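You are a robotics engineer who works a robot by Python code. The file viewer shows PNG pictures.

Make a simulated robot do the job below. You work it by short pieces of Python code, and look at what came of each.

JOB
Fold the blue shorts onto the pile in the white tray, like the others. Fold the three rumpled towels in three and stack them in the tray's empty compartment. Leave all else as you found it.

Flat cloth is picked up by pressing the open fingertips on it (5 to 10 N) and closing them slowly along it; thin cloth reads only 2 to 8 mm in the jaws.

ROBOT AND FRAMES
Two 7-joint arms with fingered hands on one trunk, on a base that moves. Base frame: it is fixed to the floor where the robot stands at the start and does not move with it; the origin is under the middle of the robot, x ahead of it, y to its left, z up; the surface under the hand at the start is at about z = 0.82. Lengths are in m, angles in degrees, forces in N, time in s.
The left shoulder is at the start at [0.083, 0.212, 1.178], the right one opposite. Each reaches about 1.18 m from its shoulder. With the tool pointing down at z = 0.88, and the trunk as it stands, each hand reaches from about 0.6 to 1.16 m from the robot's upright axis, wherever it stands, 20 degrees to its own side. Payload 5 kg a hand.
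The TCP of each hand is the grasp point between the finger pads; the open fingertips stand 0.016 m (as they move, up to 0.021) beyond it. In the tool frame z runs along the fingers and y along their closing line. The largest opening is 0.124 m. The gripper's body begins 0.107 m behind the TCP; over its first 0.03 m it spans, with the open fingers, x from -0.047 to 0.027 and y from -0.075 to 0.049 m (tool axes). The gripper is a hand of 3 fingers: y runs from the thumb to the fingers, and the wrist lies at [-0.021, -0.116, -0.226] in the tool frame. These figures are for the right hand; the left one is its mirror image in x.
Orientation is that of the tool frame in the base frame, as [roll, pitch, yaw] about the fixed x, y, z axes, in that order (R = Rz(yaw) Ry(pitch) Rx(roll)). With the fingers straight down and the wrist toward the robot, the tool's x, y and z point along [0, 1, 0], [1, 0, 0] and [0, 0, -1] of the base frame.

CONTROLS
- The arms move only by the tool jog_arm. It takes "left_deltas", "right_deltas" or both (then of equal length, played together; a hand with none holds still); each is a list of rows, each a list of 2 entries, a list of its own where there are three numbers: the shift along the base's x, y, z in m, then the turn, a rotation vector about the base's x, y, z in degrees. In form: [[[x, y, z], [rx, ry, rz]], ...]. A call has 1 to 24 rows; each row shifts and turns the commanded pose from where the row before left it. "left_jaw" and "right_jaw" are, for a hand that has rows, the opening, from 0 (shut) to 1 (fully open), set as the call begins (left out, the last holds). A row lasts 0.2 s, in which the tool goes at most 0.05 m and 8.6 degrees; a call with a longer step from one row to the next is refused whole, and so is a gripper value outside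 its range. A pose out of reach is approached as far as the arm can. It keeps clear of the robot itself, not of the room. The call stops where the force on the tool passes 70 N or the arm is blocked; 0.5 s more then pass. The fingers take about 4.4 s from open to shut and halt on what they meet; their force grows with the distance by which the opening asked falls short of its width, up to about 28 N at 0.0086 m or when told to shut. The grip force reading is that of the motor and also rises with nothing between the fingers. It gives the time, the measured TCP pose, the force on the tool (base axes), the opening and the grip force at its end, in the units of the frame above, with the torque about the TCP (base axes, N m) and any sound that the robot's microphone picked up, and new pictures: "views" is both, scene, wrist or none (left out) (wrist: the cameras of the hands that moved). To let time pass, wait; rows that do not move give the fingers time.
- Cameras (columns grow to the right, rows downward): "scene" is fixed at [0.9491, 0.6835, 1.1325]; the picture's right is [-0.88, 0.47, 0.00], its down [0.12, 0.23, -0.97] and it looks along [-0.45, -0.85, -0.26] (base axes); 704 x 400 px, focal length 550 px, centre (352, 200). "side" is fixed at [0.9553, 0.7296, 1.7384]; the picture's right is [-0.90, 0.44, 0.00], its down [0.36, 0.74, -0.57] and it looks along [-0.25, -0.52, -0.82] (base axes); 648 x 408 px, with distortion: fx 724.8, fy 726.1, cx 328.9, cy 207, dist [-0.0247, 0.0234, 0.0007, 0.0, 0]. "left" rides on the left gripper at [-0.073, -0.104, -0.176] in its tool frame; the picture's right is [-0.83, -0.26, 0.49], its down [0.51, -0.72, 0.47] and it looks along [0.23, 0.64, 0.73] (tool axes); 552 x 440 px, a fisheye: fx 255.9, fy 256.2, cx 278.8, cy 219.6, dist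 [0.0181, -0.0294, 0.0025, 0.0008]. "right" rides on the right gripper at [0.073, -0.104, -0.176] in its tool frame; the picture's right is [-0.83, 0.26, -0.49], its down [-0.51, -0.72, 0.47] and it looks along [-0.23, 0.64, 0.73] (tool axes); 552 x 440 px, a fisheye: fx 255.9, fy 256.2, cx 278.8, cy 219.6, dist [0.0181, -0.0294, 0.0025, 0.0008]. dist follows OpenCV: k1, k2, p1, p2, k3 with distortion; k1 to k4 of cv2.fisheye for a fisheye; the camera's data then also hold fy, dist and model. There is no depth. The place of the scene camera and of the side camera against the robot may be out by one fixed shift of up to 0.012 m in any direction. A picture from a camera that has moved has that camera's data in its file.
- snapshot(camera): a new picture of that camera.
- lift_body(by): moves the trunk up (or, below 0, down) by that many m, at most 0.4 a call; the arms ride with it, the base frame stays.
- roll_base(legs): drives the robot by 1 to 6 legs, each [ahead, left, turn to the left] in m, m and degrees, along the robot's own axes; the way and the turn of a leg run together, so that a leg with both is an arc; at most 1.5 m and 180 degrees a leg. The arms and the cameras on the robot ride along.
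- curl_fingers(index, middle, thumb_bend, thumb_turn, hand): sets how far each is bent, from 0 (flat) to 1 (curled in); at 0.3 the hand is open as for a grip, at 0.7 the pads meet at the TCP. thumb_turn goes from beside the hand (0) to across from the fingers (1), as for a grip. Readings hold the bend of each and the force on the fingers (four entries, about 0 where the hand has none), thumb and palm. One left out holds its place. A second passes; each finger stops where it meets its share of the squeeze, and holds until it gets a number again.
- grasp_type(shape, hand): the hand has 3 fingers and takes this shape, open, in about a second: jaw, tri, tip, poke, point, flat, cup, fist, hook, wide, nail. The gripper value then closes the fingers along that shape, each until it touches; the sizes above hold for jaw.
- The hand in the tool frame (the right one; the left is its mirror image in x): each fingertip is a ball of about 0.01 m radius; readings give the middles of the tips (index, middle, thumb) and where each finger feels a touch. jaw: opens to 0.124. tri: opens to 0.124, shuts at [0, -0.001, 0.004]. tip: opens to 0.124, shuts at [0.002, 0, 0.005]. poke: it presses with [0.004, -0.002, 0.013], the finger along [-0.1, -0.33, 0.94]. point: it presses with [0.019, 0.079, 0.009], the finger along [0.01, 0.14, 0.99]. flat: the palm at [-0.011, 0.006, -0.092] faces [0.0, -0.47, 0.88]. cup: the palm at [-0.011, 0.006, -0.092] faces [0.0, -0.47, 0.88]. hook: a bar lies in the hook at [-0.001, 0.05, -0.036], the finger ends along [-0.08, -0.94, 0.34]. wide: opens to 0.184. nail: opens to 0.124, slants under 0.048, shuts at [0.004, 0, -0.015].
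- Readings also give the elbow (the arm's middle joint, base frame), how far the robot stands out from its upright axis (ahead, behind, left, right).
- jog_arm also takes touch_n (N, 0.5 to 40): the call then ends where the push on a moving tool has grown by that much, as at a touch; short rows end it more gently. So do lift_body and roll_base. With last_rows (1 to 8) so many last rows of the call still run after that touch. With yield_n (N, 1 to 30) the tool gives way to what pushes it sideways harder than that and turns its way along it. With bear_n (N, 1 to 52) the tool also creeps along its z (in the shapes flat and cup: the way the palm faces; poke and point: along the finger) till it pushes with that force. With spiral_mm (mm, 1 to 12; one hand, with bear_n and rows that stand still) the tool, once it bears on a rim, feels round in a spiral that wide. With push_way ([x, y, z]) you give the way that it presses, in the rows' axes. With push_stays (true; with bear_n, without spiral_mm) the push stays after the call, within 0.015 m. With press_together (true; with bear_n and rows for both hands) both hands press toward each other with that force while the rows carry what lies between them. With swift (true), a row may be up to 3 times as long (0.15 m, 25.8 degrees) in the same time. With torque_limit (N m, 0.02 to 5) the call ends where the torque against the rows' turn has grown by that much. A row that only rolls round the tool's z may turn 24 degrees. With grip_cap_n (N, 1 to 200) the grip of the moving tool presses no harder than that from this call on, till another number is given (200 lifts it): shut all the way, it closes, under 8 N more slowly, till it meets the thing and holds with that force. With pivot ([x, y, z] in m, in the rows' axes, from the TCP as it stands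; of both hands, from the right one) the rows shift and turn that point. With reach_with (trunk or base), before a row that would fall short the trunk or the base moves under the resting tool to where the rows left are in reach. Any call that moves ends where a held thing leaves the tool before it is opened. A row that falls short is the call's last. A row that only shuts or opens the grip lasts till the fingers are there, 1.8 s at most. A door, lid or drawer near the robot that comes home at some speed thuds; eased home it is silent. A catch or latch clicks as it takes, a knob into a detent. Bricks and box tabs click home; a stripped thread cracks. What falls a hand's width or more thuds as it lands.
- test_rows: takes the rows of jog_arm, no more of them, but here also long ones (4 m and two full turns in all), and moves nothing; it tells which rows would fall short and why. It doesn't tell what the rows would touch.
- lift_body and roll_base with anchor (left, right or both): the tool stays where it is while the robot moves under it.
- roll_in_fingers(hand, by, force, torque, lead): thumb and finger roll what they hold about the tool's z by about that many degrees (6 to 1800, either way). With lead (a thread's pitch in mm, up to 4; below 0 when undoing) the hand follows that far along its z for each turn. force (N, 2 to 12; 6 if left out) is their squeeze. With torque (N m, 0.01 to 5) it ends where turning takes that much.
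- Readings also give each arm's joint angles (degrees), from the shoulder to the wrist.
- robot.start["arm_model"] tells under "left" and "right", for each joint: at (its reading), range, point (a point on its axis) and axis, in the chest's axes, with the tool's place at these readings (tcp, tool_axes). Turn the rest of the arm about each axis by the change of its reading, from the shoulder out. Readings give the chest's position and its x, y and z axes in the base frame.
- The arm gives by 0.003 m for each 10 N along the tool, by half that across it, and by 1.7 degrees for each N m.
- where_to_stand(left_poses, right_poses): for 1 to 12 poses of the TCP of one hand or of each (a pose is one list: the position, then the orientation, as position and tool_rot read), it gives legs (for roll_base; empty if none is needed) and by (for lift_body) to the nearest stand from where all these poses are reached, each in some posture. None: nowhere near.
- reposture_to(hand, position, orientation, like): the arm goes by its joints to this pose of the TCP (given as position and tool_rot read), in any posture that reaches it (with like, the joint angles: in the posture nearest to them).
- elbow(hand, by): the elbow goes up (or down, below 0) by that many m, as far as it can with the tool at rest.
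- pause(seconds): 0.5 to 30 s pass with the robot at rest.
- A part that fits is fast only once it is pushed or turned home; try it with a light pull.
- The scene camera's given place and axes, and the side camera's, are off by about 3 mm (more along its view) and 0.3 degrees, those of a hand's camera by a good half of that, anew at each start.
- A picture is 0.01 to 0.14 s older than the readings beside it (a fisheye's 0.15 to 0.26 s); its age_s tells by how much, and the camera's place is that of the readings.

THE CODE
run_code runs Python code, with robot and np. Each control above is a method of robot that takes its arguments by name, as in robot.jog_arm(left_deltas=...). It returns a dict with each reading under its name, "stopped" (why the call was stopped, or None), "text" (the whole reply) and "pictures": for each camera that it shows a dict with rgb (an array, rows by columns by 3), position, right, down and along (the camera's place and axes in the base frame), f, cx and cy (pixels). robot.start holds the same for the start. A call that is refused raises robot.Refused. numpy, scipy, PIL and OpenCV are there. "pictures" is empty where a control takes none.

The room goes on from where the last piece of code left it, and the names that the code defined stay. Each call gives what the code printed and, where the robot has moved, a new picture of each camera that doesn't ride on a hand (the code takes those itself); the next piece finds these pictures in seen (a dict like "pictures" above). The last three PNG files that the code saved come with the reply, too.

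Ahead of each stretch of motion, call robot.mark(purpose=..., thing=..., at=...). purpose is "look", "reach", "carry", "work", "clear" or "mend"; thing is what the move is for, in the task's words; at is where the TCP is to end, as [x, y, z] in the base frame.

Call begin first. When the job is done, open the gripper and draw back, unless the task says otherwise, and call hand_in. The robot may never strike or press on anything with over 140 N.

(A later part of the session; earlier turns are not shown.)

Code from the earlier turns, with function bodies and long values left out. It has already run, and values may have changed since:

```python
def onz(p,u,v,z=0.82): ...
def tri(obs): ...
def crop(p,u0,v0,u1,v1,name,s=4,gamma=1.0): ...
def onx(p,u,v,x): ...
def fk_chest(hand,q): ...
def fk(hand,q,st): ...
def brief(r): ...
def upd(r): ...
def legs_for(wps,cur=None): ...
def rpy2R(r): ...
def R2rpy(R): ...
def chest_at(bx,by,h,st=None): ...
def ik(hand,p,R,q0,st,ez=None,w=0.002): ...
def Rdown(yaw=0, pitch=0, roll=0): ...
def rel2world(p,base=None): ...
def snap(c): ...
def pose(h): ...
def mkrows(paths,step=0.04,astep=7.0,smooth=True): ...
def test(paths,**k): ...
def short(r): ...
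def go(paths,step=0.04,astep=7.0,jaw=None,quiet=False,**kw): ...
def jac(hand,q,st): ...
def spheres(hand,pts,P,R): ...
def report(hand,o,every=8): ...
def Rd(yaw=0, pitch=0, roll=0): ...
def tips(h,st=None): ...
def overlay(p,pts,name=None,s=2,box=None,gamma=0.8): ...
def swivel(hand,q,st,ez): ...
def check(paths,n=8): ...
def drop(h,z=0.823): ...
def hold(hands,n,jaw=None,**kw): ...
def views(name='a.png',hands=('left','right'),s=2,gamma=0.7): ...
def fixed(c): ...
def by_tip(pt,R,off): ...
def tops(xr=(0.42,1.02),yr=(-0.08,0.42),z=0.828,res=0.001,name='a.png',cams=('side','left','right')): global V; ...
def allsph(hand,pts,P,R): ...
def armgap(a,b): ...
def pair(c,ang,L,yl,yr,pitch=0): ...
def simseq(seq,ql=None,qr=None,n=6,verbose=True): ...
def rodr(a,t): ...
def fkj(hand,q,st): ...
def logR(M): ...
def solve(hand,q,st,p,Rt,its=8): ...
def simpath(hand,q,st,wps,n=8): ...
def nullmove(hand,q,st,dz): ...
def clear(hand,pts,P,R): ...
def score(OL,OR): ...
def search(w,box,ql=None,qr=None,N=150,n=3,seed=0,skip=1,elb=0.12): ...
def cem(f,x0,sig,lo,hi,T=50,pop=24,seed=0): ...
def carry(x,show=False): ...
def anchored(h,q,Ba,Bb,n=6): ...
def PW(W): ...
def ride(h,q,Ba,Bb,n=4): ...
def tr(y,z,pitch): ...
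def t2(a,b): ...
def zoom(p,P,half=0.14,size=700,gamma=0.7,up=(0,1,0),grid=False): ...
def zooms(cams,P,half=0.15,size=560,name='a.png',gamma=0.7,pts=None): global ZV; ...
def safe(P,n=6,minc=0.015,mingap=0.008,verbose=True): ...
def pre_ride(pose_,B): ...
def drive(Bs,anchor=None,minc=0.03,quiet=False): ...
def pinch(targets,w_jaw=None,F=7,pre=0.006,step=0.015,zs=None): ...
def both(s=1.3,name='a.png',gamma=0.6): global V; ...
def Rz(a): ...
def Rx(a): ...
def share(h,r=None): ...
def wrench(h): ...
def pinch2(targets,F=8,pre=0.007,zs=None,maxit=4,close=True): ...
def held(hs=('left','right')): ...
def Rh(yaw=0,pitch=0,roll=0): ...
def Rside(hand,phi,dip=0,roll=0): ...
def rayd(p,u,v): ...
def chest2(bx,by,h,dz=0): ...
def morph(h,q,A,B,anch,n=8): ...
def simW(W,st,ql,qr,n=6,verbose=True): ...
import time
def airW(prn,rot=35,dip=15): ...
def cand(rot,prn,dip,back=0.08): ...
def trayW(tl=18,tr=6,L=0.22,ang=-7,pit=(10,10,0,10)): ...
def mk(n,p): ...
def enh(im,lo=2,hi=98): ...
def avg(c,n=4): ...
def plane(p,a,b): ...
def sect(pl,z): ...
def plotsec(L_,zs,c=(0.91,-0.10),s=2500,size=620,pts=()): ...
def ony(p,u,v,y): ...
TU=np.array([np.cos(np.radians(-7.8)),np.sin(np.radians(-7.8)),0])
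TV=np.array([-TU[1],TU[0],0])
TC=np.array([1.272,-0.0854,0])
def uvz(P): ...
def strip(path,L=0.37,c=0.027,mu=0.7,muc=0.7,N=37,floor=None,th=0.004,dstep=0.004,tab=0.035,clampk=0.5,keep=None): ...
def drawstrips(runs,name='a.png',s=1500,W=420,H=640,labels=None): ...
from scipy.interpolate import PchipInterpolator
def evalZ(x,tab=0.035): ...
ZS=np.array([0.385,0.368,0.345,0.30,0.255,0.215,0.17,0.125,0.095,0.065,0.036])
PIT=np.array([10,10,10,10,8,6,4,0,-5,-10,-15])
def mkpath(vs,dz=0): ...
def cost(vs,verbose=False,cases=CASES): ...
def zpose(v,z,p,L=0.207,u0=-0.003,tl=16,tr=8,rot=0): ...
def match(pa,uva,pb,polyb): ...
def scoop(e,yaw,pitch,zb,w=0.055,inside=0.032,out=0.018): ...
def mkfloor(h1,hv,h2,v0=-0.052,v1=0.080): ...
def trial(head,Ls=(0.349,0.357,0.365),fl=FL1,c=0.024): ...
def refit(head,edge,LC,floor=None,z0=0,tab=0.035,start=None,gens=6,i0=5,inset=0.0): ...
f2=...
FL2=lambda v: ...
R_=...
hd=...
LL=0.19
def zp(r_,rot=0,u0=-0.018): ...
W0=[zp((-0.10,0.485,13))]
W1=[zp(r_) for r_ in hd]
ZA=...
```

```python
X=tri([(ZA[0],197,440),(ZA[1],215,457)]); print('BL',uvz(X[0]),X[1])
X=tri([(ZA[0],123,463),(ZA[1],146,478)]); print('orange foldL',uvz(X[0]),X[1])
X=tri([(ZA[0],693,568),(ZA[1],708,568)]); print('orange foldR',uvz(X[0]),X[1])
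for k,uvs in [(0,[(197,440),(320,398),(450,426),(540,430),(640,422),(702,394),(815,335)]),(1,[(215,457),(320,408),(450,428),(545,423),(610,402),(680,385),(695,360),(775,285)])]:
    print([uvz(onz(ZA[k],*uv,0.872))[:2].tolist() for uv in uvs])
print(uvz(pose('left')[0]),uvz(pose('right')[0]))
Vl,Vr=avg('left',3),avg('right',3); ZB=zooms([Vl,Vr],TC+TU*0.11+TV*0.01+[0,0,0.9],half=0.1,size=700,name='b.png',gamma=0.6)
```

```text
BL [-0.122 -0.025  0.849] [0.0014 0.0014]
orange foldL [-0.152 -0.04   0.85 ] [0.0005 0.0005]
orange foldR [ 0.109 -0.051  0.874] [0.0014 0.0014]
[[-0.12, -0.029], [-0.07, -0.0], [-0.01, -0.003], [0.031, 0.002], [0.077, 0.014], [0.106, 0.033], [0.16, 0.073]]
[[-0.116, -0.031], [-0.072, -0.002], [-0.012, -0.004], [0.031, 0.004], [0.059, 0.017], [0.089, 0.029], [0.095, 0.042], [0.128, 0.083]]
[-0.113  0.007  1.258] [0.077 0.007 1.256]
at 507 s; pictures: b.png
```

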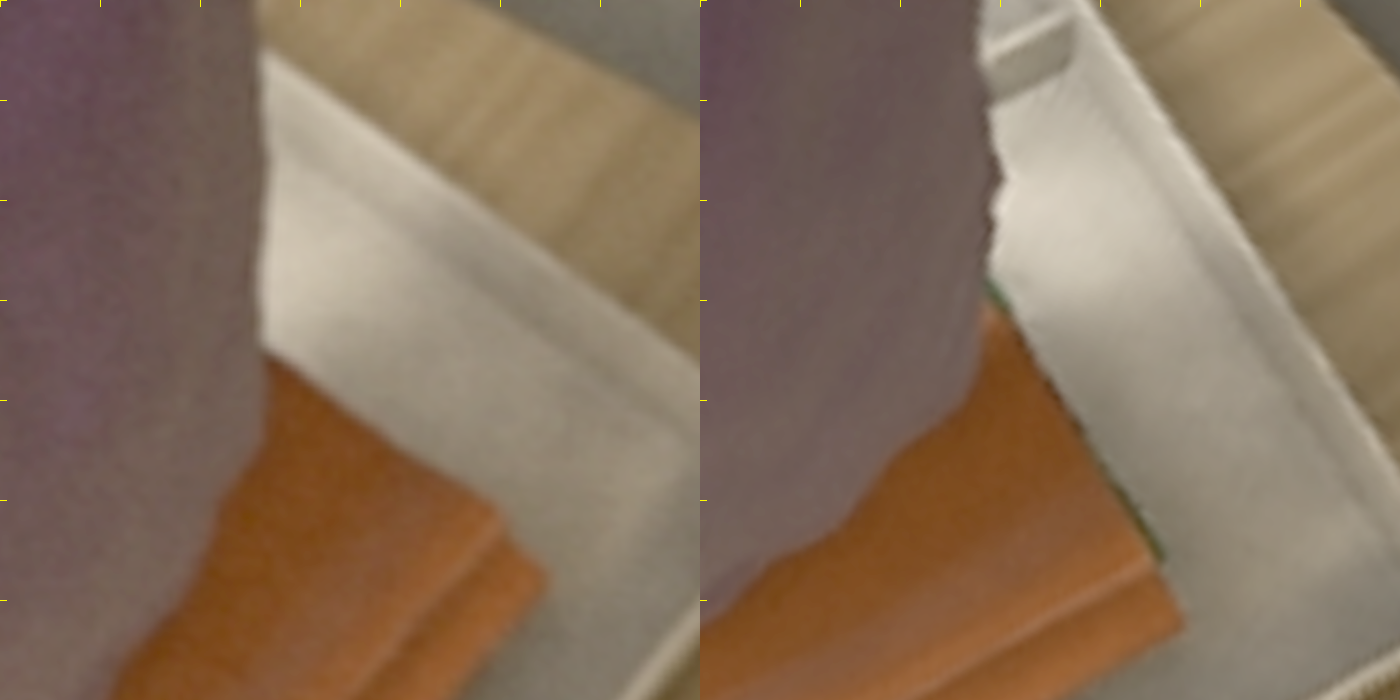

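```python
R_=[]
for zz in (0.428,0.432):
    hd=np.array([(-0.11,0.45,12),(-0.10,zz,12),(-0.045,zz,12),(-0.01,zz,12),(0.018,zz-0.003,12),(0.036,0.402,12),(0.051,0.372,12),(0.062,0.345,11),(0.066,0.318,10)])
    rr=trial(hd,Ls=(0.384,0.39,0.396),fl=FL2,c=0.022); print([o[4][-1].round(3).tolist() for o in rr]); R_+=rr
drawstrips(R_,W=300,s=1200,H=600)
```

```text
[[-0.044, 0.059], [-0.054, 0.056], [-0.061, 0.049]]
[[-0.045, 0.053], [-0.051, 0.047], [-0.055, 0.042]]
[[-0.038, 0.059], [-0.045, 0.059], [-0.056, 0.054]]
[[-0.04, 0.056], [-0.045, 0.052], [-0.052, 0.045]]
at 507 s; pictures: a.png
```

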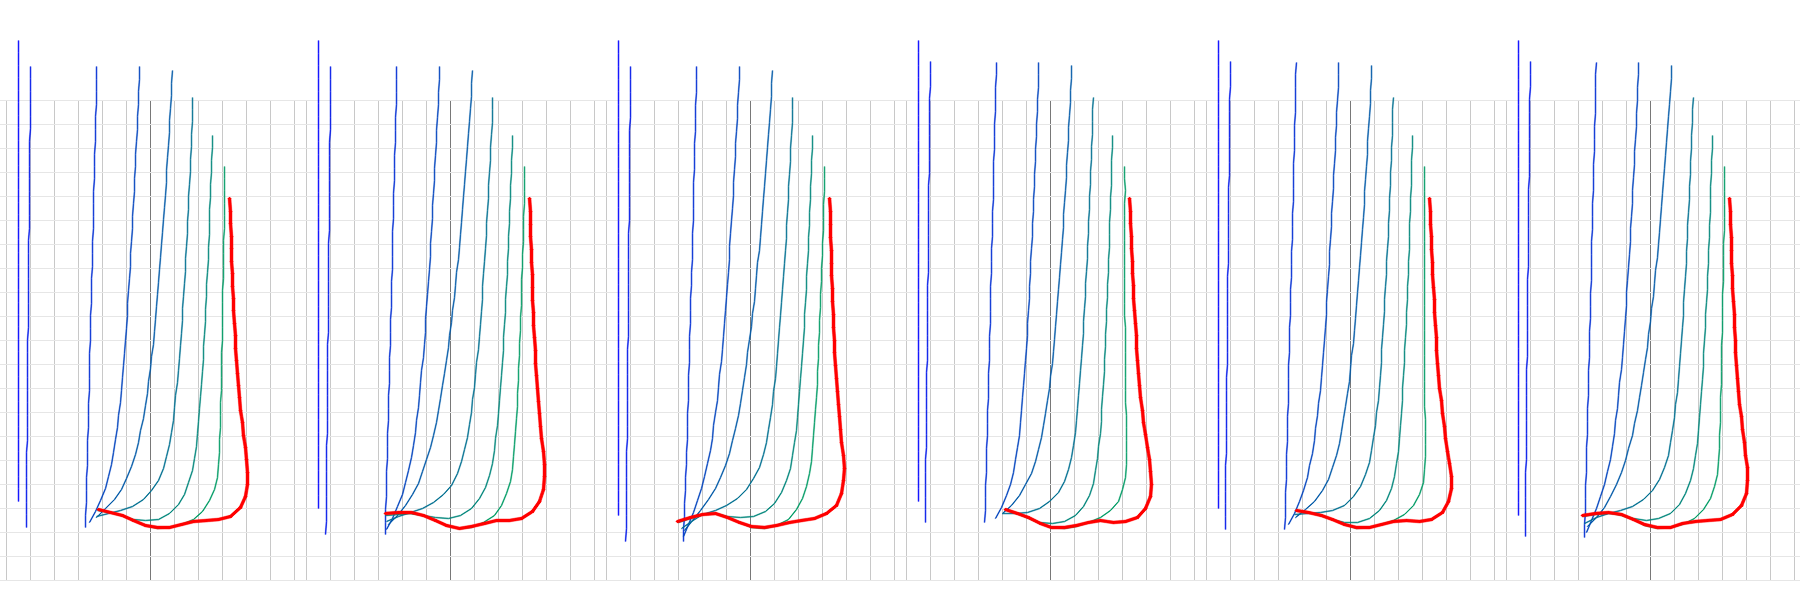

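```python
FZ={'left':0.830,'right':0.824}
def zp(r_,rot=0,u0=-0.023): return zpose(*r_,L=LL,u0=u0,tl=17,tr=9,rot=rot)
hd=np.array([(-0.112,0.45,13),(-0.104,0.427,12),(-0.045,0.427,12),(-0.015,0.427,12),(0.008,0.425,12)])
W0=[zp((-0.015,0.458,14)),zp((-0.06,0.468,14)),zp((-0.105,0.464,13))]; W1=[zp(r_) for r_ in hd]
if safe(PW(W0+W1),n=2,minc=0.018):
    robot.mark(purpose='mend',thing='purple towel',at=W1[-1][1][0].round(3).tolist())
    r=go(PW(W0+W1),step=[0.016,0.02,0.016,0.008,0.008,0.012,0.012,0.012],quiet=True); held()
    time.sleep(0.5)
    Vl,Vr=snap('left'),snap('right')
    ZA=zooms([Vl,Vr],[1.26,-0.10,0.88],half=0.2,size=900)
```

```text
OK  gap 0.025 | left clr [0.16  0.517 0.03 ] err 0.000 elbz 1.45 | right clr [0.041 0.388 0.064] err 0.000 elbz 1.23 
grip {'left': (28.1, [0.0036, 0.0011, -0.0129]), 'right': (27.9, [0.0075, 0.0015, -0.0123])}
at 514 s; pictures: scene, side, a.png
```

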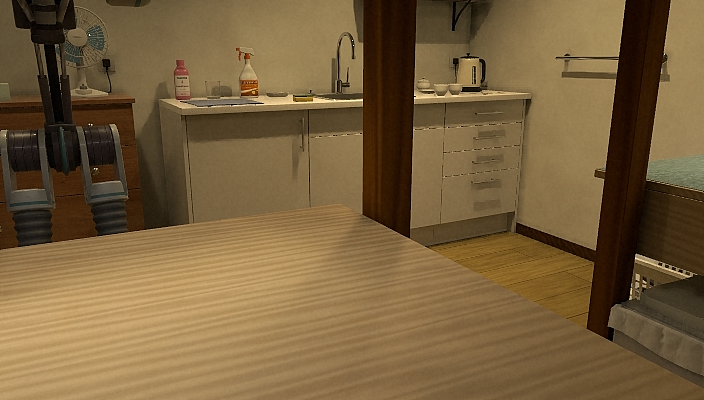

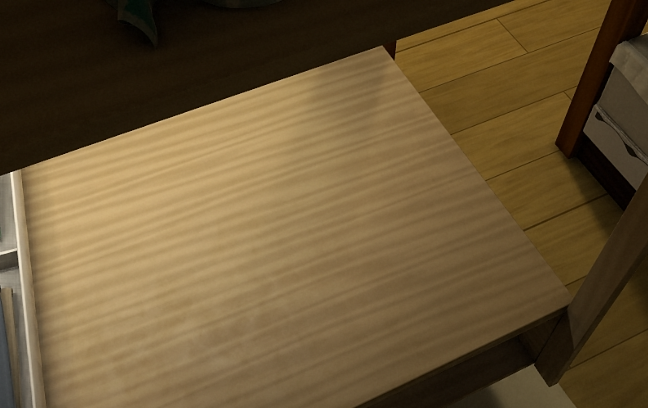

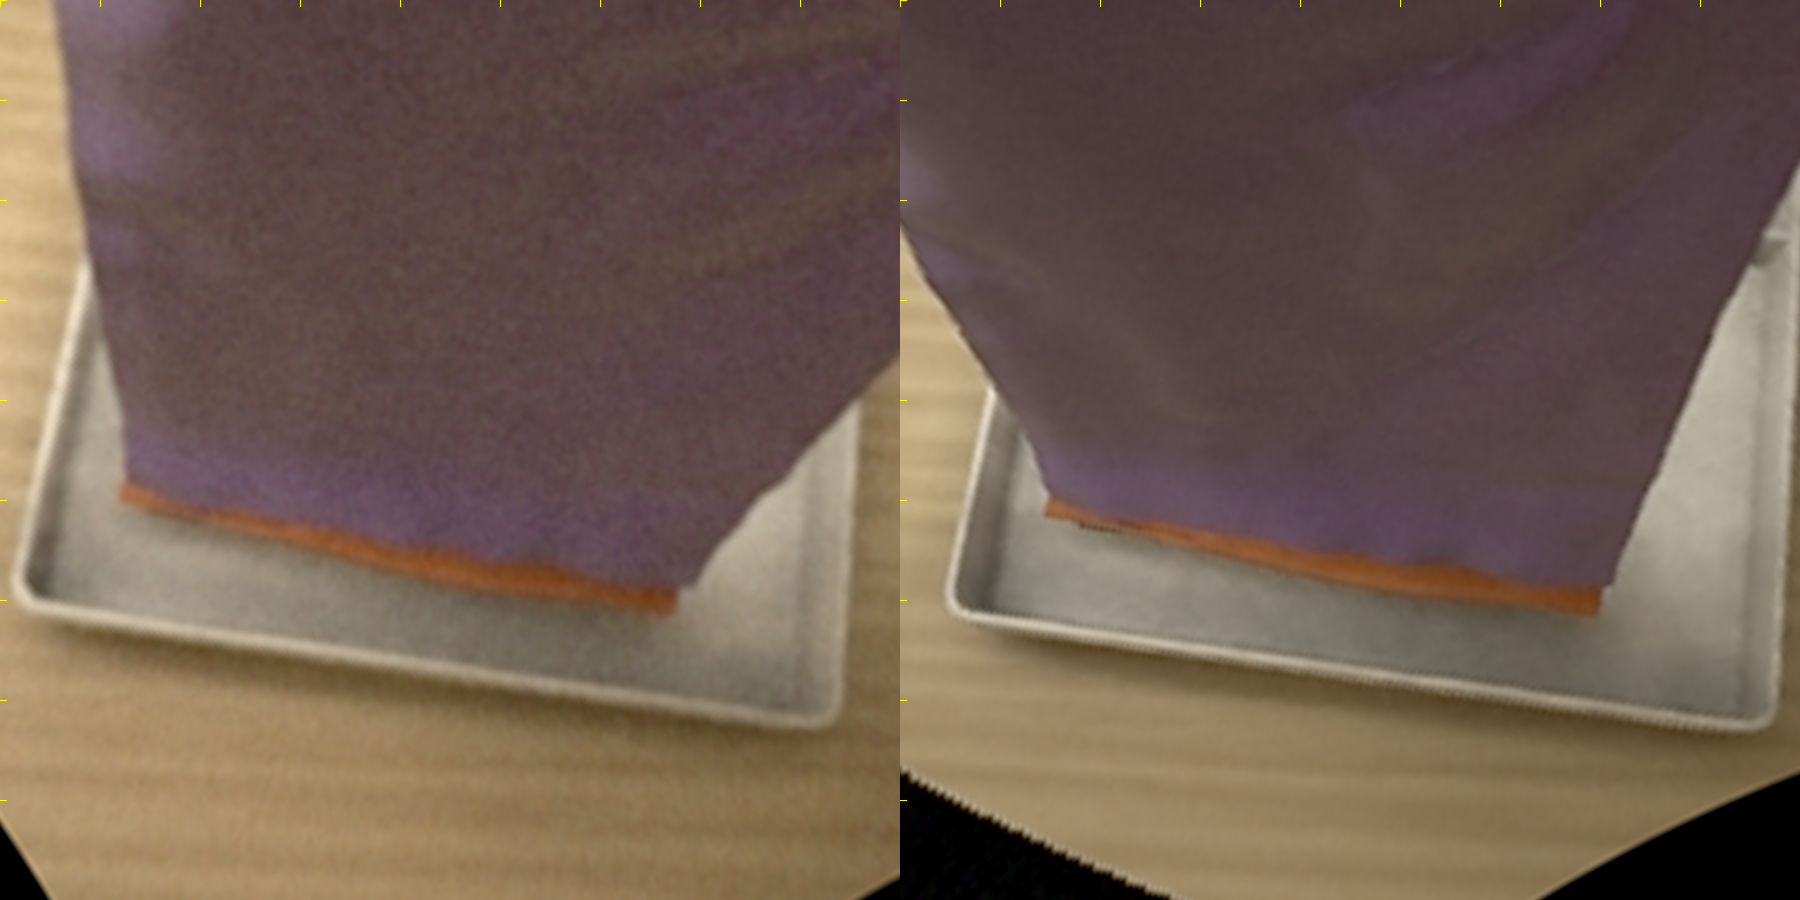

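```python
for nm,a,b in [('BL',(127,479),(150,496)),('BR',(693,587),(713,585)),('M',(495,563),(503,563))]:
    X=tri([(ZA[0],*a),(ZA[1],*b)]); print(nm,uvz(X[0]),X[1])
R_=[]
for nxt in ([(0.024,0.422,12),(0.042,0.40,12),(0.055,0.372,12),(0.064,0.345,11),(0.066,0.318,10)],[(0.026,0.428,12),(0.046,0.403,12),(0.058,0.372,12),(0.065,0.345,11),(0.066,0.318,10)]):
    h2=np.vstack([hd,nxt]); rr=trial(h2,Ls=(0.386,0.392,0.398),fl=FL2,c=0.022); print([o[4][-1].round(3).tolist() for o in rr])
```

```text
BL [-0.149 -0.048  0.847] [0.0011 0.0011]
BR [ 0.114 -0.057  0.863] [0.0006 0.0006]
M [ 0.02  -0.06   0.863] [0.0002 0.0002]
[[-0.045, 0.059], [-0.057, 0.054], [-0.063, 0.043]]
[[-0.051, 0.048], [-0.053, 0.042], [-0.057, 0.036]]
[[0.024, 0.046], [-0.046, 0.058], [-0.055, 0.055]]
[[-0.051, 0.048], [-0.053, 0.042], [-0.057, 0.036]]
at 514 s; pictures: none, as the robot has not moved
```

```python
nxt=np.array([(0.025,0.425,12),(0.044,0.402,12),(0.057,0.373,12),(0.065,0.347,11),(0.066,0.322,10)]); h2=np.vstack([hd,nxt])
W1=[zp(r_,rot=-1*min(1,(i+1)/3),u0=-0.023+0.001*i) for i,r_ in enumerate(nxt)]
if safe(PW(W1),n=2,minc=0.018):
    robot.mark(purpose='work',thing='purple towel',at=W1[-1][1][0].round(3).tolist())
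    r=go(PW(W1),step=0.014,quiet=True); held()
    time.sleep(0.5)
    Vl,Vr=snap('left'),snap('right')
    ZA=zooms([Vl,Vr],[1.26,-0.10,0.88],half=0.2,size=900)
```

```text
BAD gap 0.025 | left clr [0.2   0.417 0.013] err 0.000 elbz 1.39 | right clr [0.036 0.35  0.046] err 0.000 elbz 1.19 
left maxerr 0.000 min clear post/table/shelf [0.2   0.417 0.013]
    [ 1.16 -0.04  1.25] [108.  11. -93.  79.  59. -60.  53.] elb [ 0.69 -0.38  1.44] [0.2  0.52 0.01]
    [ 1.16 -0.02  1.23] [106.   9. -93.  76.  59. -57.  51.] elb [ 0.7  -0.38  1.43] [0.21 0.49 0.01]
    [ 1.17 -0.01  1.2 ] [104.   8. -94.  73.  58. -55.  51.] elb [ 0.71 -0.37  1.41] [0.22 0.47 0.02]
    [ 1.17 -0.    1.18] [103.   7. -95.  71.  58. -53.  49.] elb [ 0.71 -0.37  1.4 ] [0.22 0.44 0.02]
    [ 1.17 -0.    1.15] [101.   7. -95.  69.  58. -53.  49.] elb [ 0.72 -0.37  1.39] [0.23 0.42 0.03]
right maxerr 0.000 min clear post/table/shelf [0.036 0.35  0.046]
    [ 1.35 -0.07  1.25] [ 66.  52. -32.  98.  48. -78.  25.] elb [ 1.53 -0.58  1.23] [0.05 0.38 0.05]
    [ 1.35 -0.05  1.23] [ 65.  51. -33.  96.  47. -76.  24.] elb [ 1.52 -0.57  1.22] [0.04 0.37 0.05]
    [ 1.35 -0.04  1.2 ] [ 63.  50. -34.  94.  45. -73.  24.] elb [ 1.52 -0.57  1.21] [0.04 0.36 0.05]
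    [ 1.35 -0.03  1.17] [ 62.  50. -34.  92.  45. -71.  23.] elb [ 1.51 -0.57  1.2 ] [0.04 0.36 0.07]
    [ 1.36 -0.03  1.15] [ 61.  49. -35.  91.  45. -70.  23.] elb [ 1.51 -0.58  1.19] [0.04 0.35 0.07]
[0.025 0.025 0.025 0.025 0.025]
at 514 s; pictures: scene, side
```

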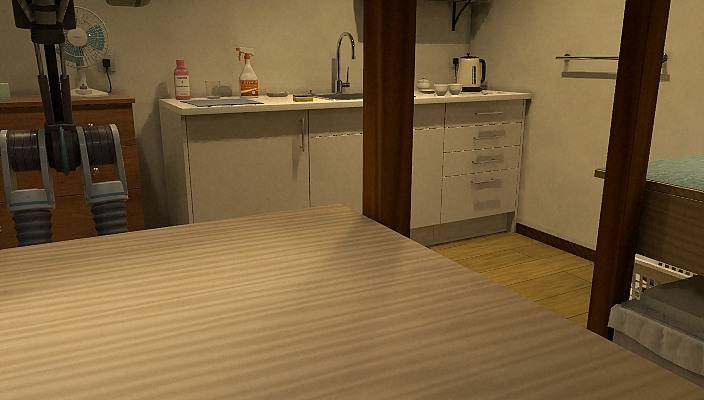

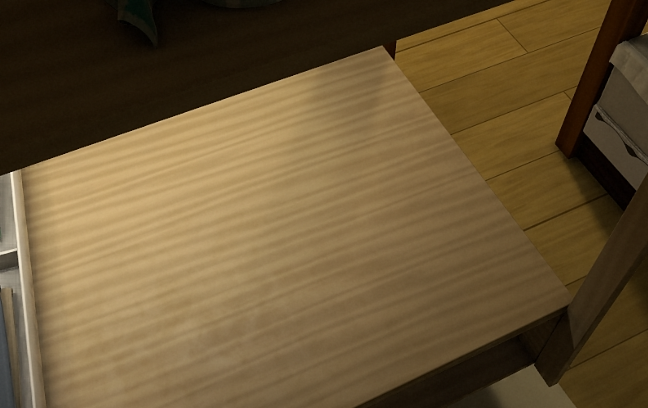

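```python
nxt[:,2]=[19,22,22,20,17]; h2=np.vstack([hd,nxt])
W1=[zp(r_,rot=-1*min(1,(i+1)/3),u0=-0.023+0.001*i) for i,r_ in enumerate(nxt)]
if safe(PW(W1),n=2,minc=0.022):
    robot.mark(purpose='work',thing='purple towel',at=W1[-1][1][0].round(3).tolist())
    r=go(PW(W1),step=0.014,astep=4,quiet=True); held()
    time.sleep(0.5)
    Vl,Vr=snap('left'),snap('right')
    ZA=zooms([Vl,Vr],[1.26,-0.10,0.88],half=0.2,size=900)
```

```text
OK  gap 0.025 | left clr [0.192 0.407 0.031] err 0.000 elbz 1.38 | right clr [0.044 0.346 0.066] err 0.000 elbz 1.18 
grip {'left': (28.7, [0.0036, 0.0011, -0.0129]), 'right': (28.2, [0.0075, 0.0015, -0.0123])}
at 518 s; pictures: scene, side, a.png
```

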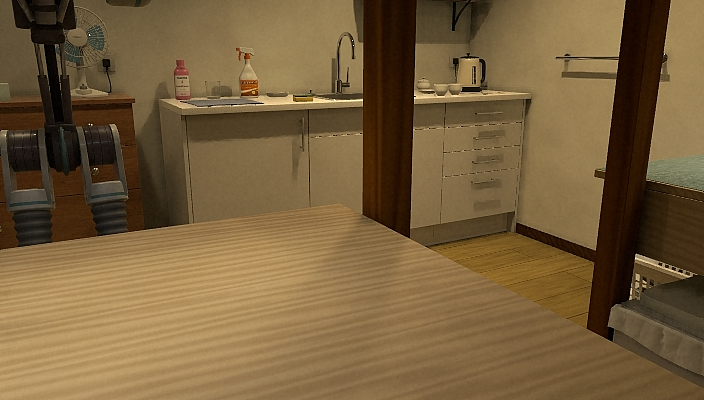

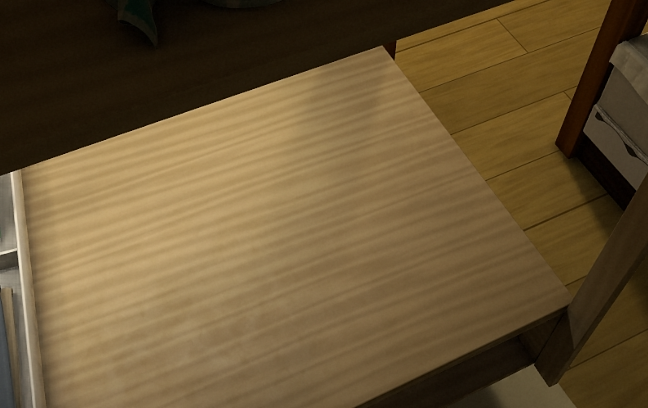

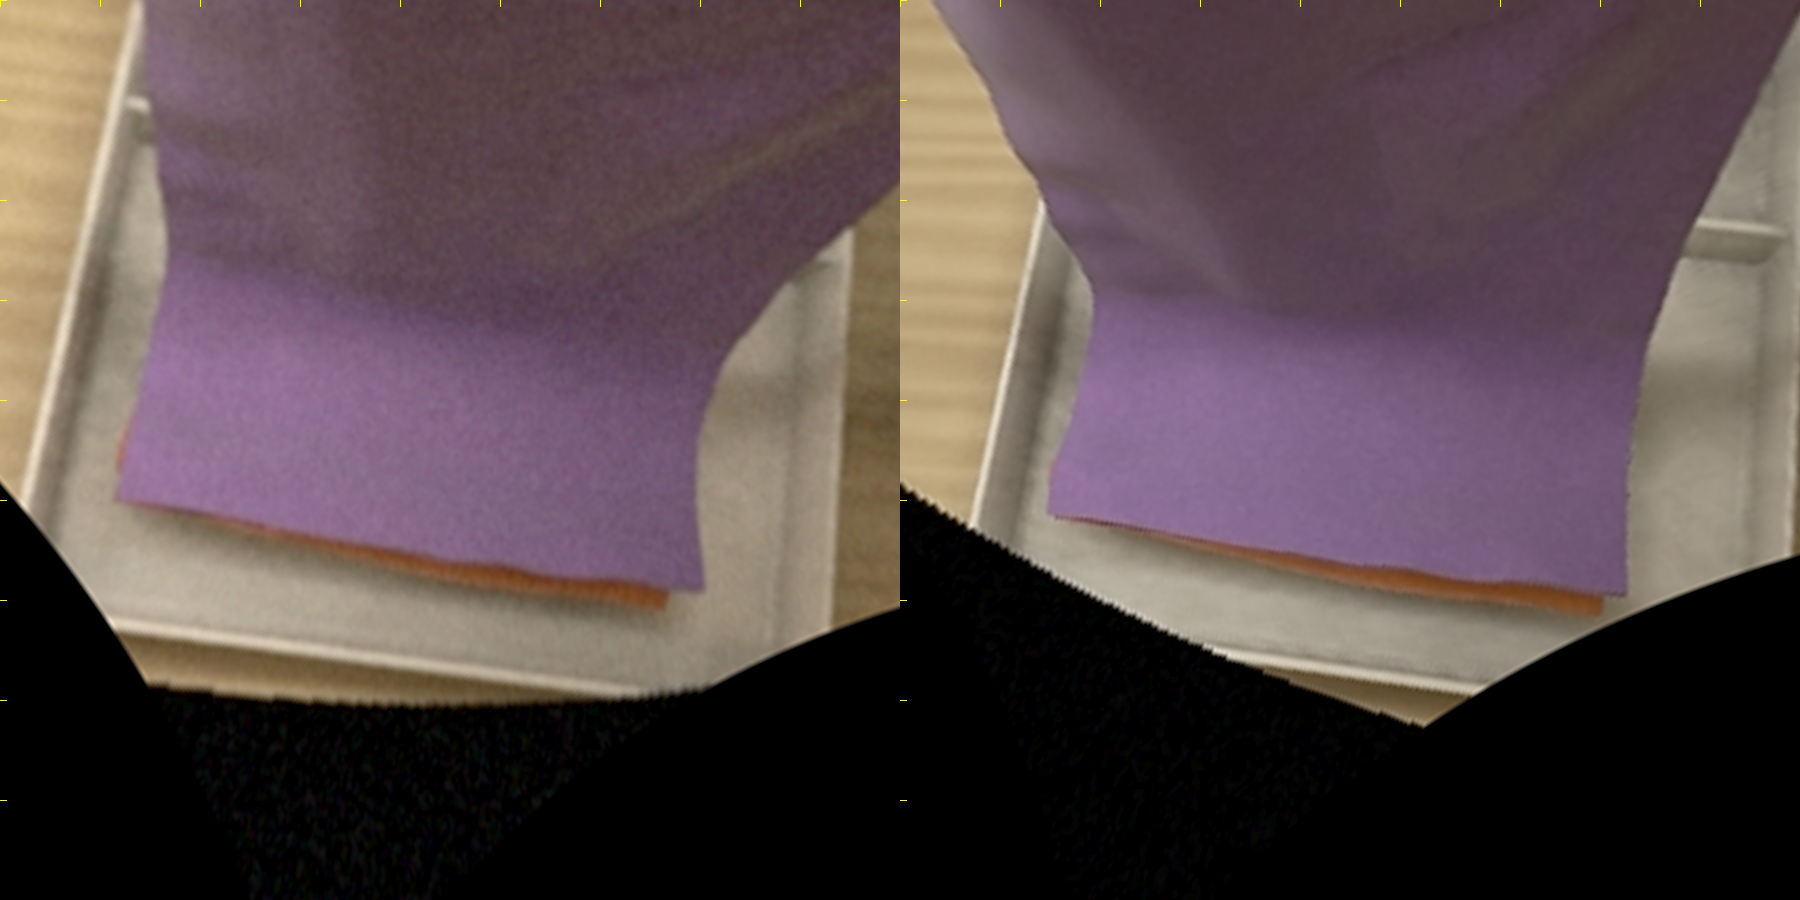

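```python
for nm,a,b in [('BL',(115,500),(148,515)),('BR',(705,590),(727,597))]:
    X=tri([(ZA[0],*a),(ZA[1],*b)]); print(nm,uvz(X[0]),X[1])
el=[(148,515),(155,465),(175,415),(188,350),(194,295),(180,260),(140,195),(110,130)]
for uv in [(125,450),(142,390),(156,320),(167,260),(163,200)]: m=match(ZA[0],uv,ZA[1],el); print('L',uvz(m[0]),m[1])
er=[(727,597),(727,520),(731,450),(740,380),(750,340),(775,270),(800,215)]
for uv in [(700,540),(697,480),(703,420),(720,370),(750,320)]: m=match(ZA[0],uv,ZA[1],er); print('R',uvz(m[0]),m[1])
```

```text
BL [-0.15  -0.059  0.854] [0.0011 0.0011]
BR [ 0.115 -0.063  0.882] [0.002 0.002]
L [-0.15  -0.036  0.858] [0.0002 0.0002]
L [-0.15  -0.006  0.846] [0. 0.]
L [-0.15   0.028  0.846] [0.0002 0.0002]
L [-0.147  0.052  0.864] [0. 0.]
L [-0.146  0.059  0.912] [0.0002 0.0002]
R [ 0.116 -0.037  0.871] [0.0003 0.0003]
R [ 0.118 -0.005  0.858] [0.0001 0.0001]
R [0.119 0.026 0.857] [0.0002 0.0002]
R [0.117 0.047 0.874] [0. 0.]
R [0.116 0.063 0.903] [0.0002 0.0002]
at 518 s; pictures: none, as the robot has not moved
```

```python
f3=PchipInterpolator([-0.3,-0.072,-0.064,-0.056,-0.05,-0.036,0.008,0.042,0.06,0.078,0.088,0.3],[0,0,0.02,0.024,0.036,0.042,0.025,0.031,0.03,0.022,0,0]); FL3=lambda v:f3(v)
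meas=np.array([(0.0495,0.043),(0.061,0.082)])
for L in (0.394,0.40,0.406):
    for c in (0.02,0.026):
        x=strip(h2,L=L,c=c,mu=0.8,muc=0.8,floor=FL3)[-1]; up=x[:30][::-1]
        print(L,c,x[-1].round(3),[round(float(np.interp(z,up[:,1],up[:,0])),3) for z in meas[:,1]])
```

```text
0.394 0.02 [0.012 0.027] [0.105, 0.094]
0.394 0.026 [0.02  0.028] [0.025, 0.071]
0.4 0.02 [-0.04   0.046] [0.072, 0.077]
0.4 0.026 [-0.049  0.047] [0.062, 0.075]
0.406 0.02 [-0.053  0.042] [0.065, 0.073]
0.406 0.026 [-0.055  0.047] [0.062, 0.076]
at 518 s; pictures: none, as the robot has not moved
```

```python
ZS_old,PIT_old=ZS.copy(),PIT.copy()
ZS=np.array([0,0,0,0,0.322,0.277,0.23,0.178,0.143,0.108,0.076]); PIT=np.array([10,10,10,10,17,12,7,2,-4,-10,-16])
hfit=h2[1:].copy()
tl_=refit(hfit,-0.061,[(0.392,0.021),(0.398,0.021),(0.395,0.027)],floor=FL3,z0=0,tab=0.012,inset=0.004,start=np.array([0.04,-0.01,-0.06,-0.045,0.0,0.05]),gens=7); print(tl_.round(3))
```

```text
0.392 0.021 [-0.063  0.06  -0.064  0.063]
0.398 0.021 [-0.061  0.065 -0.061  0.066]
0.395 0.027 [-0.062  0.065 -0.063  0.059]
[[  0.057   0.299  14.5  ]
 [  0.04    0.276  12.   ]
 [  0.013   0.253   9.5  ]
 [ -0.02    0.23    7.   ]
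 [ -0.057   0.203   4.557]
 [ -0.079   0.178   2.   ]
 [ -0.066   0.16   -0.932]
 [ -0.044   0.143  -4.   ]
 [ -0.024   0.125  -7.   ]
 [ -0.004   0.108 -10.   ]
 [  0.017   0.092 -13.   ]
 [  0.038   0.076 -16.   ]]
at 518 s; pictures: c.png
```

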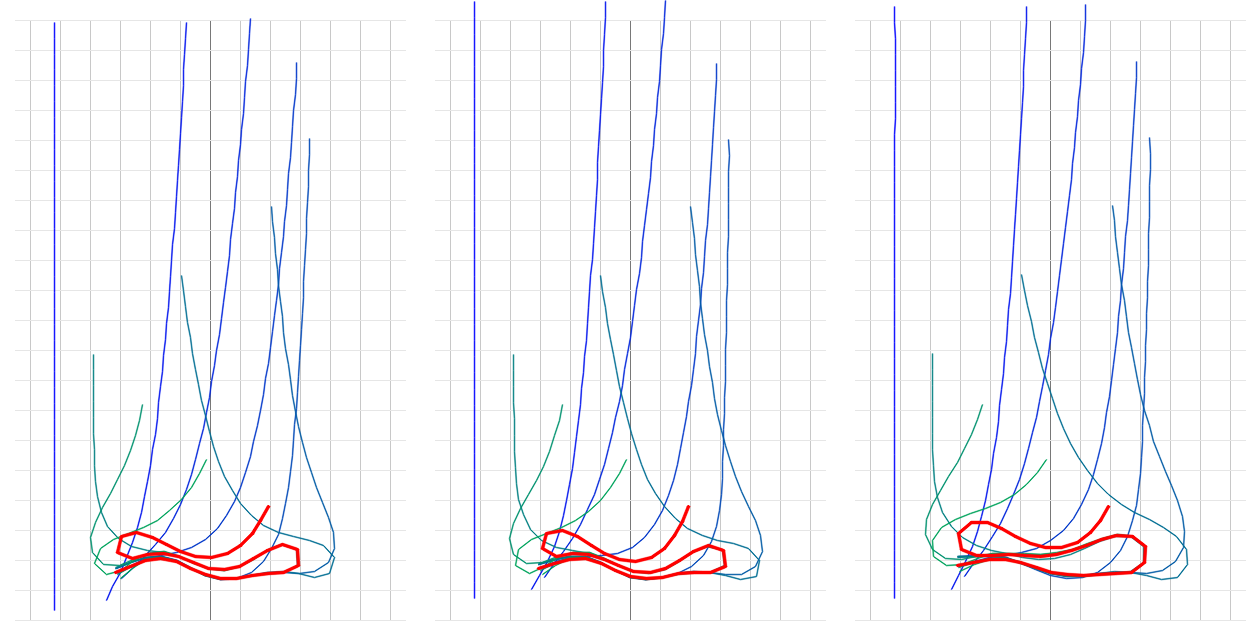

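```python
tl2=tl_.copy(); tl2[3:7,0]=[-0.018,-0.053,-0.073,-0.066]; tl2[7:,0]=[-0.047,-0.027,-0.007,0.014,0.035]
W2=[zpose(*r_,L=LL,u0=-0.019+0.002*min(1,i/4),tl=17,tr=9,rot=-1-1.0*min(1,(i+1)/10)) for i,r_ in enumerate(tl2)]
W2=[((a[0]-[0,0,0.003*i/11],a[1]),(b[0]+[0,0,0.002*i/11],b[1])) for i,(a,b) in enumerate(W2)]
if safe(PW(W2),n=2):
    robot.mark(purpose='work',thing='purple towel',at=W2[-1][1][0].round(3).tolist())
    r=go(PW(W2),step=0.014); held()
    time.sleep(0.4)
    Vl,Vr=snap('left'),snap('right')
    ZA=zooms([Vl,Vr],[1.26,-0.08,0.88],half=0.19,size=900)
```

```text
OK  gap 0.025 | left clr [0.187 0.185 0.068] err 0.000 elbz 1.25 | right clr [0.037 0.184 0.112] err 0.000 elbz 1.14 
t=524.0 stop=None
 L p[1.1659, -0.0331, 0.9036] rot[-164.7, 4.8, 153.9] F[-0.3, 0.1, 0.4] w0.0000 g28.1 ff[0.0, 0.0, 0.1, 0.0, 0.0, 0.1] elb[0.83, -0.4, 1.25] q[84, -7, -92, 35, 78, -56, 20]
 R p[1.3537, -0.0651, 0.9028] rot[-164.1, -2.5, 178.9] F[0.0, 0.3, 0.1] w0.0000 g27.7 ff[0.0, 0.0, 0.1, 0.0, 0.0, 0.0] elb[1.46, -0.55, 1.14] q[57, 41, -41, 69, 52, -73, 15]
 base [0.9473, -0.8667, 89.7] chest [0.9501, -0.8707, 1.3743]
  + left joints allow a turn about the tool's z of: [20.0, -40.0]
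  + right joints allow a turn about the tool's z of: [90.0, -70.0]
grip {'left': (28.1, [0.0036, 0.0011, -0.0129]), 'right': (27.7, [0.0075, 0.0011, -0.0123])}
at 524 s; pictures: scene, side, a.png
```

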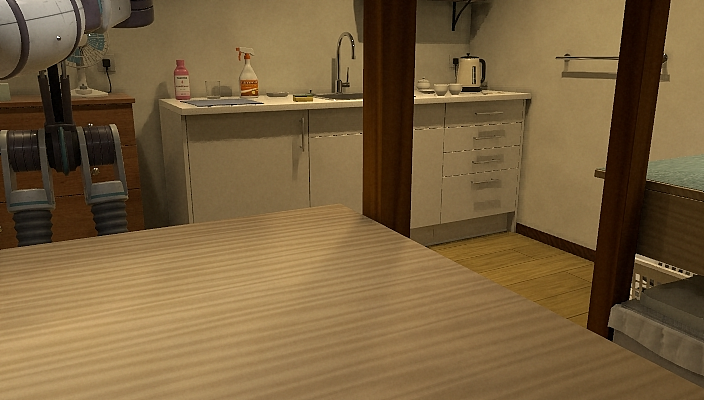

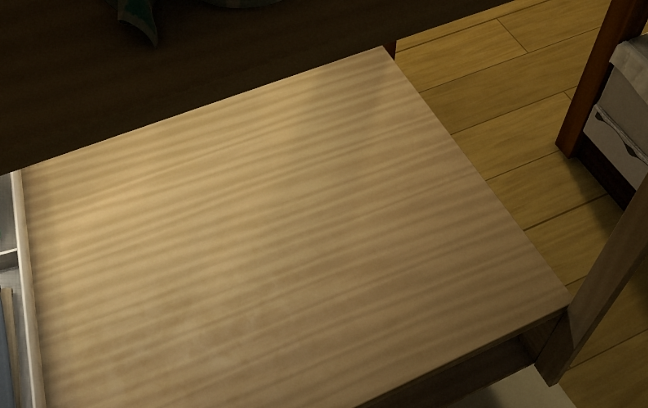

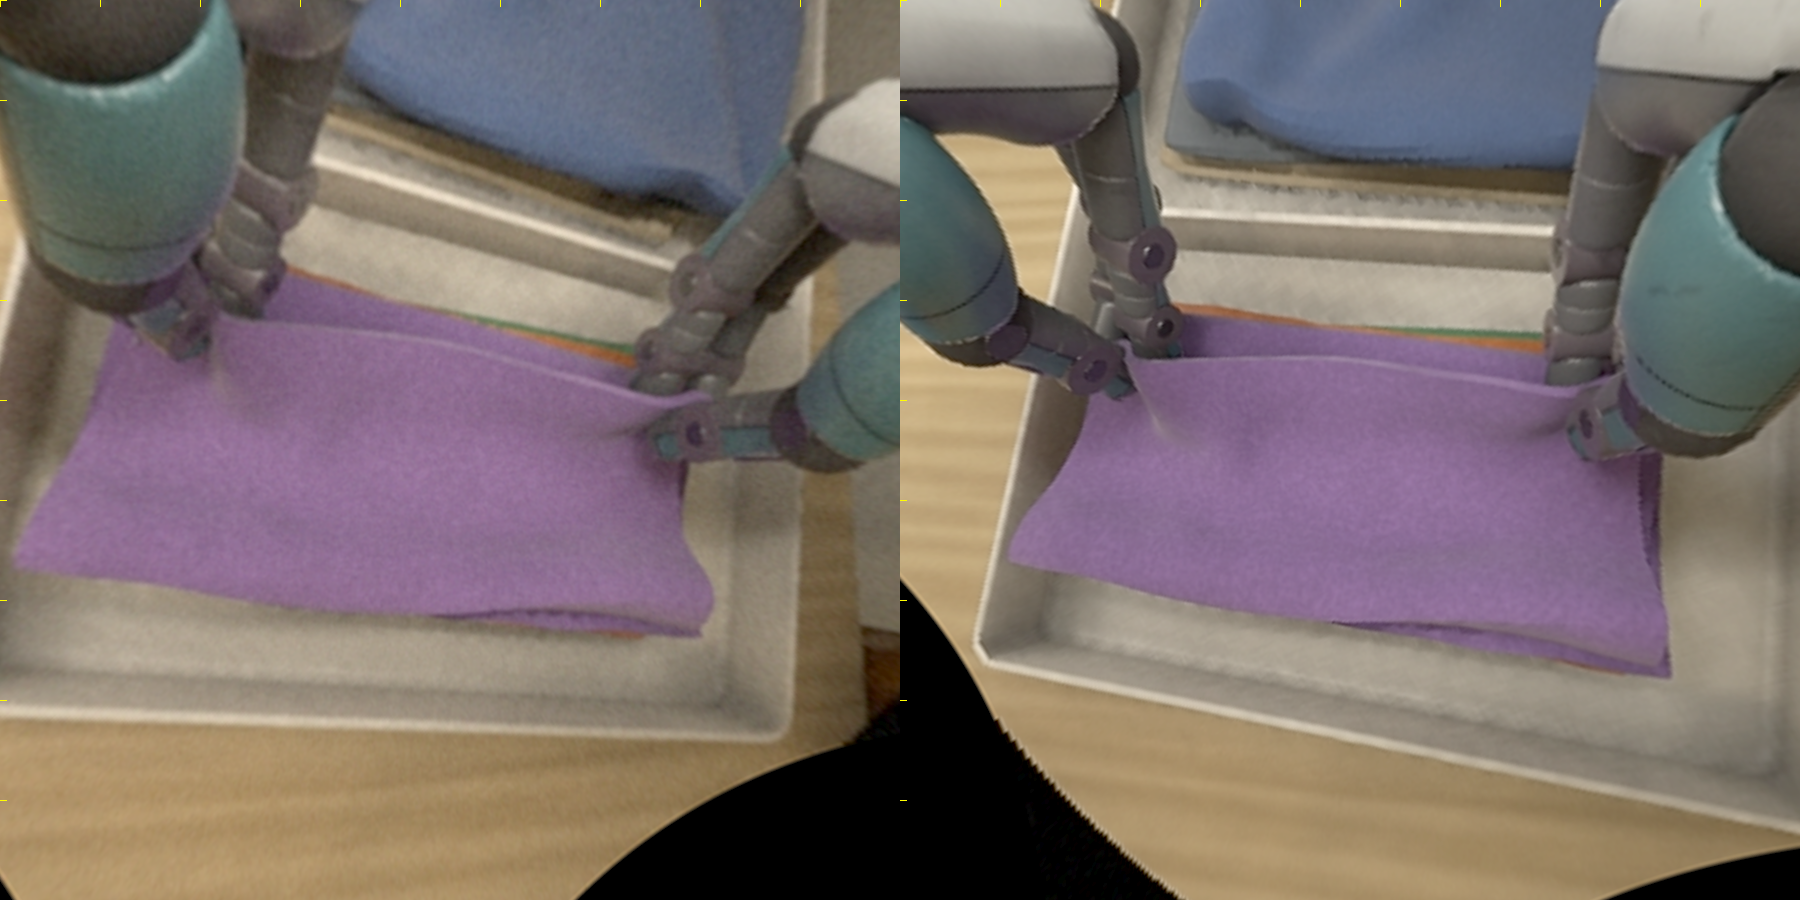

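```python
for nm,a,b in [('foldL',(14,562),(108,556)),('foldR',(712,605),(766,655)),('edgeR',(701,636),(770,677))]:
    X=tri([(ZA[0],*a),(ZA[1],*b)]); print(nm,uvz(X[0]),X[1])
for k,uv in [(0,(300,276)),(0,(460,318)),(0,(630,368)),(1,(290,314)),(1,(460,330)),(1,(640,352))]: print('far',uvz(onz(ZA[k],*uv,0.872)))
for k,uv in [(0,(300,606)),(1,(400,620))]: print('nearmid',uvz(onz(ZA[k],*uv,0.872)))
et=[(240,358),(330,358),(430,357),(550,374),(660,392)]
for uv in [(260,324),(400,335),(520,362),(620,393)]: m=match(ZA[0],uv,ZA[1],et); print('top',uvz(m[0]),m[1])
print(uvz(pose('left')[0]),uvz(pose('right')[0]))
```

```text
foldL [-0.158 -0.06   0.882] [0.0011 0.0011]
foldR [ 0.103 -0.051  0.907] [0.0046 0.0046]
edgeR [ 0.113 -0.063  0.889] [0.0017 0.0017]
far [-0.085  0.066  0.872]
far [-0.014  0.065  0.872]
far [0.075 0.061 0.872]
far [-0.099  0.061  0.872]
far [-0.017  0.06   0.872]
far [0.062 0.056 0.872]
nearmid [-0.063 -0.067  0.872]
nearmid [-0.025 -0.07   0.872]
top [-0.115  0.109  0.659] [0. 0.]
top [-0.04   0.046  0.878] [0.0029 0.0029]
top [-0.015  0.022  0.952] [0.0013 0.0013]
top [-0.012  0.003  1.004] [0. 0.]
[-0.112  0.037  0.904] [0.078 0.031 0.903]
at 524 s; pictures: none, as the robot has not moved
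```

```python
(pl,Rl),(pr_,Rr_)=pose('left'),pose('right')
Wf=[((pl+TV*0.011-[0,0,0.005],Rl),(pr_+TV*0.007-[0,0,0.004],Rr_))]
W3=[zpose(0.052,0.10,-10,u0=-0.017,rot=-1.5,L=0.195,tl=17,tr=9),zpose(0.04,0.16,0,u0=-0.017,L=0.215,tl=17,tr=9),zpose(-0.02,0.25,8,u0=-0.05,L=0.27)]
if safe(PW(Wf+W3),n=2):
    r=go(PW(Wf),step=0.007,quiet=True); held()
    robot.mark(purpose='clear',thing='purple towel',at=W3[-1][1][0].round(3).tolist())
    r=hold(['left','right'],1,jaw=0.25)
    r=go(PW(W3),step=[0.015,0.025,0.04])
    time.sleep(0.5)
    Vl,Vr=avg('left',2),avg('right',2)
    ZA=zooms([Vl,Vr],[1.262,-0.08,0.87],half=0.2,size=900)
    ZS_=zooms([Vl,Vr],[1.31,0.19,0.87],half=0.24,size=900,name='b.png')
```

```text
OK  gap 0.026 | left clr [0.145 0.18  0.131] err 0.000 elbz 1.36 | right clr [0.027 0.181 0.169] err 0.000 elbz 1.18 
grip {'left': (28.1, [0.0036, 0.0011, -0.0129]), 'right': (27.8, [0.0075, 0.0011, -0.0123])}
t=530.5 stop=None
 L p[1.0849, -0.0806, 1.0803] rot[172.5, -2.0, 156.3] F[0.1, 1.0, -0.2] w0.0319 g0.0 ff[0.0, 0.0, 0.0, 0.1, 0.0, 0.0] elb[0.61, -0.39, 1.35] q[97, 20, -97, 90, 49, -56, 61]
 R p[1.3534, -0.1176, 1.0747] rot[172.4, 1.1, -179.9] F[-0.1, 0.4, 0.3] w0.0319 g0.1 ff[0.0, 0.0, 0.0, 0.0, 0.0, 0.0] elb[1.55, -0.65, 1.18] q[49, 57, -33, 103, 45, -67, 31]
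 base [0.9472, -0.8667, 89.7] chest [0.9504, -0.8691, 1.3741]
  + left joints allow a turn about the tool's z of: [140.0, -150.0]
  + right joints allow a turn about the tool's z of: [140.0, -190.0]
at 531 s; pictures: scene, side, a.png, b.png
```

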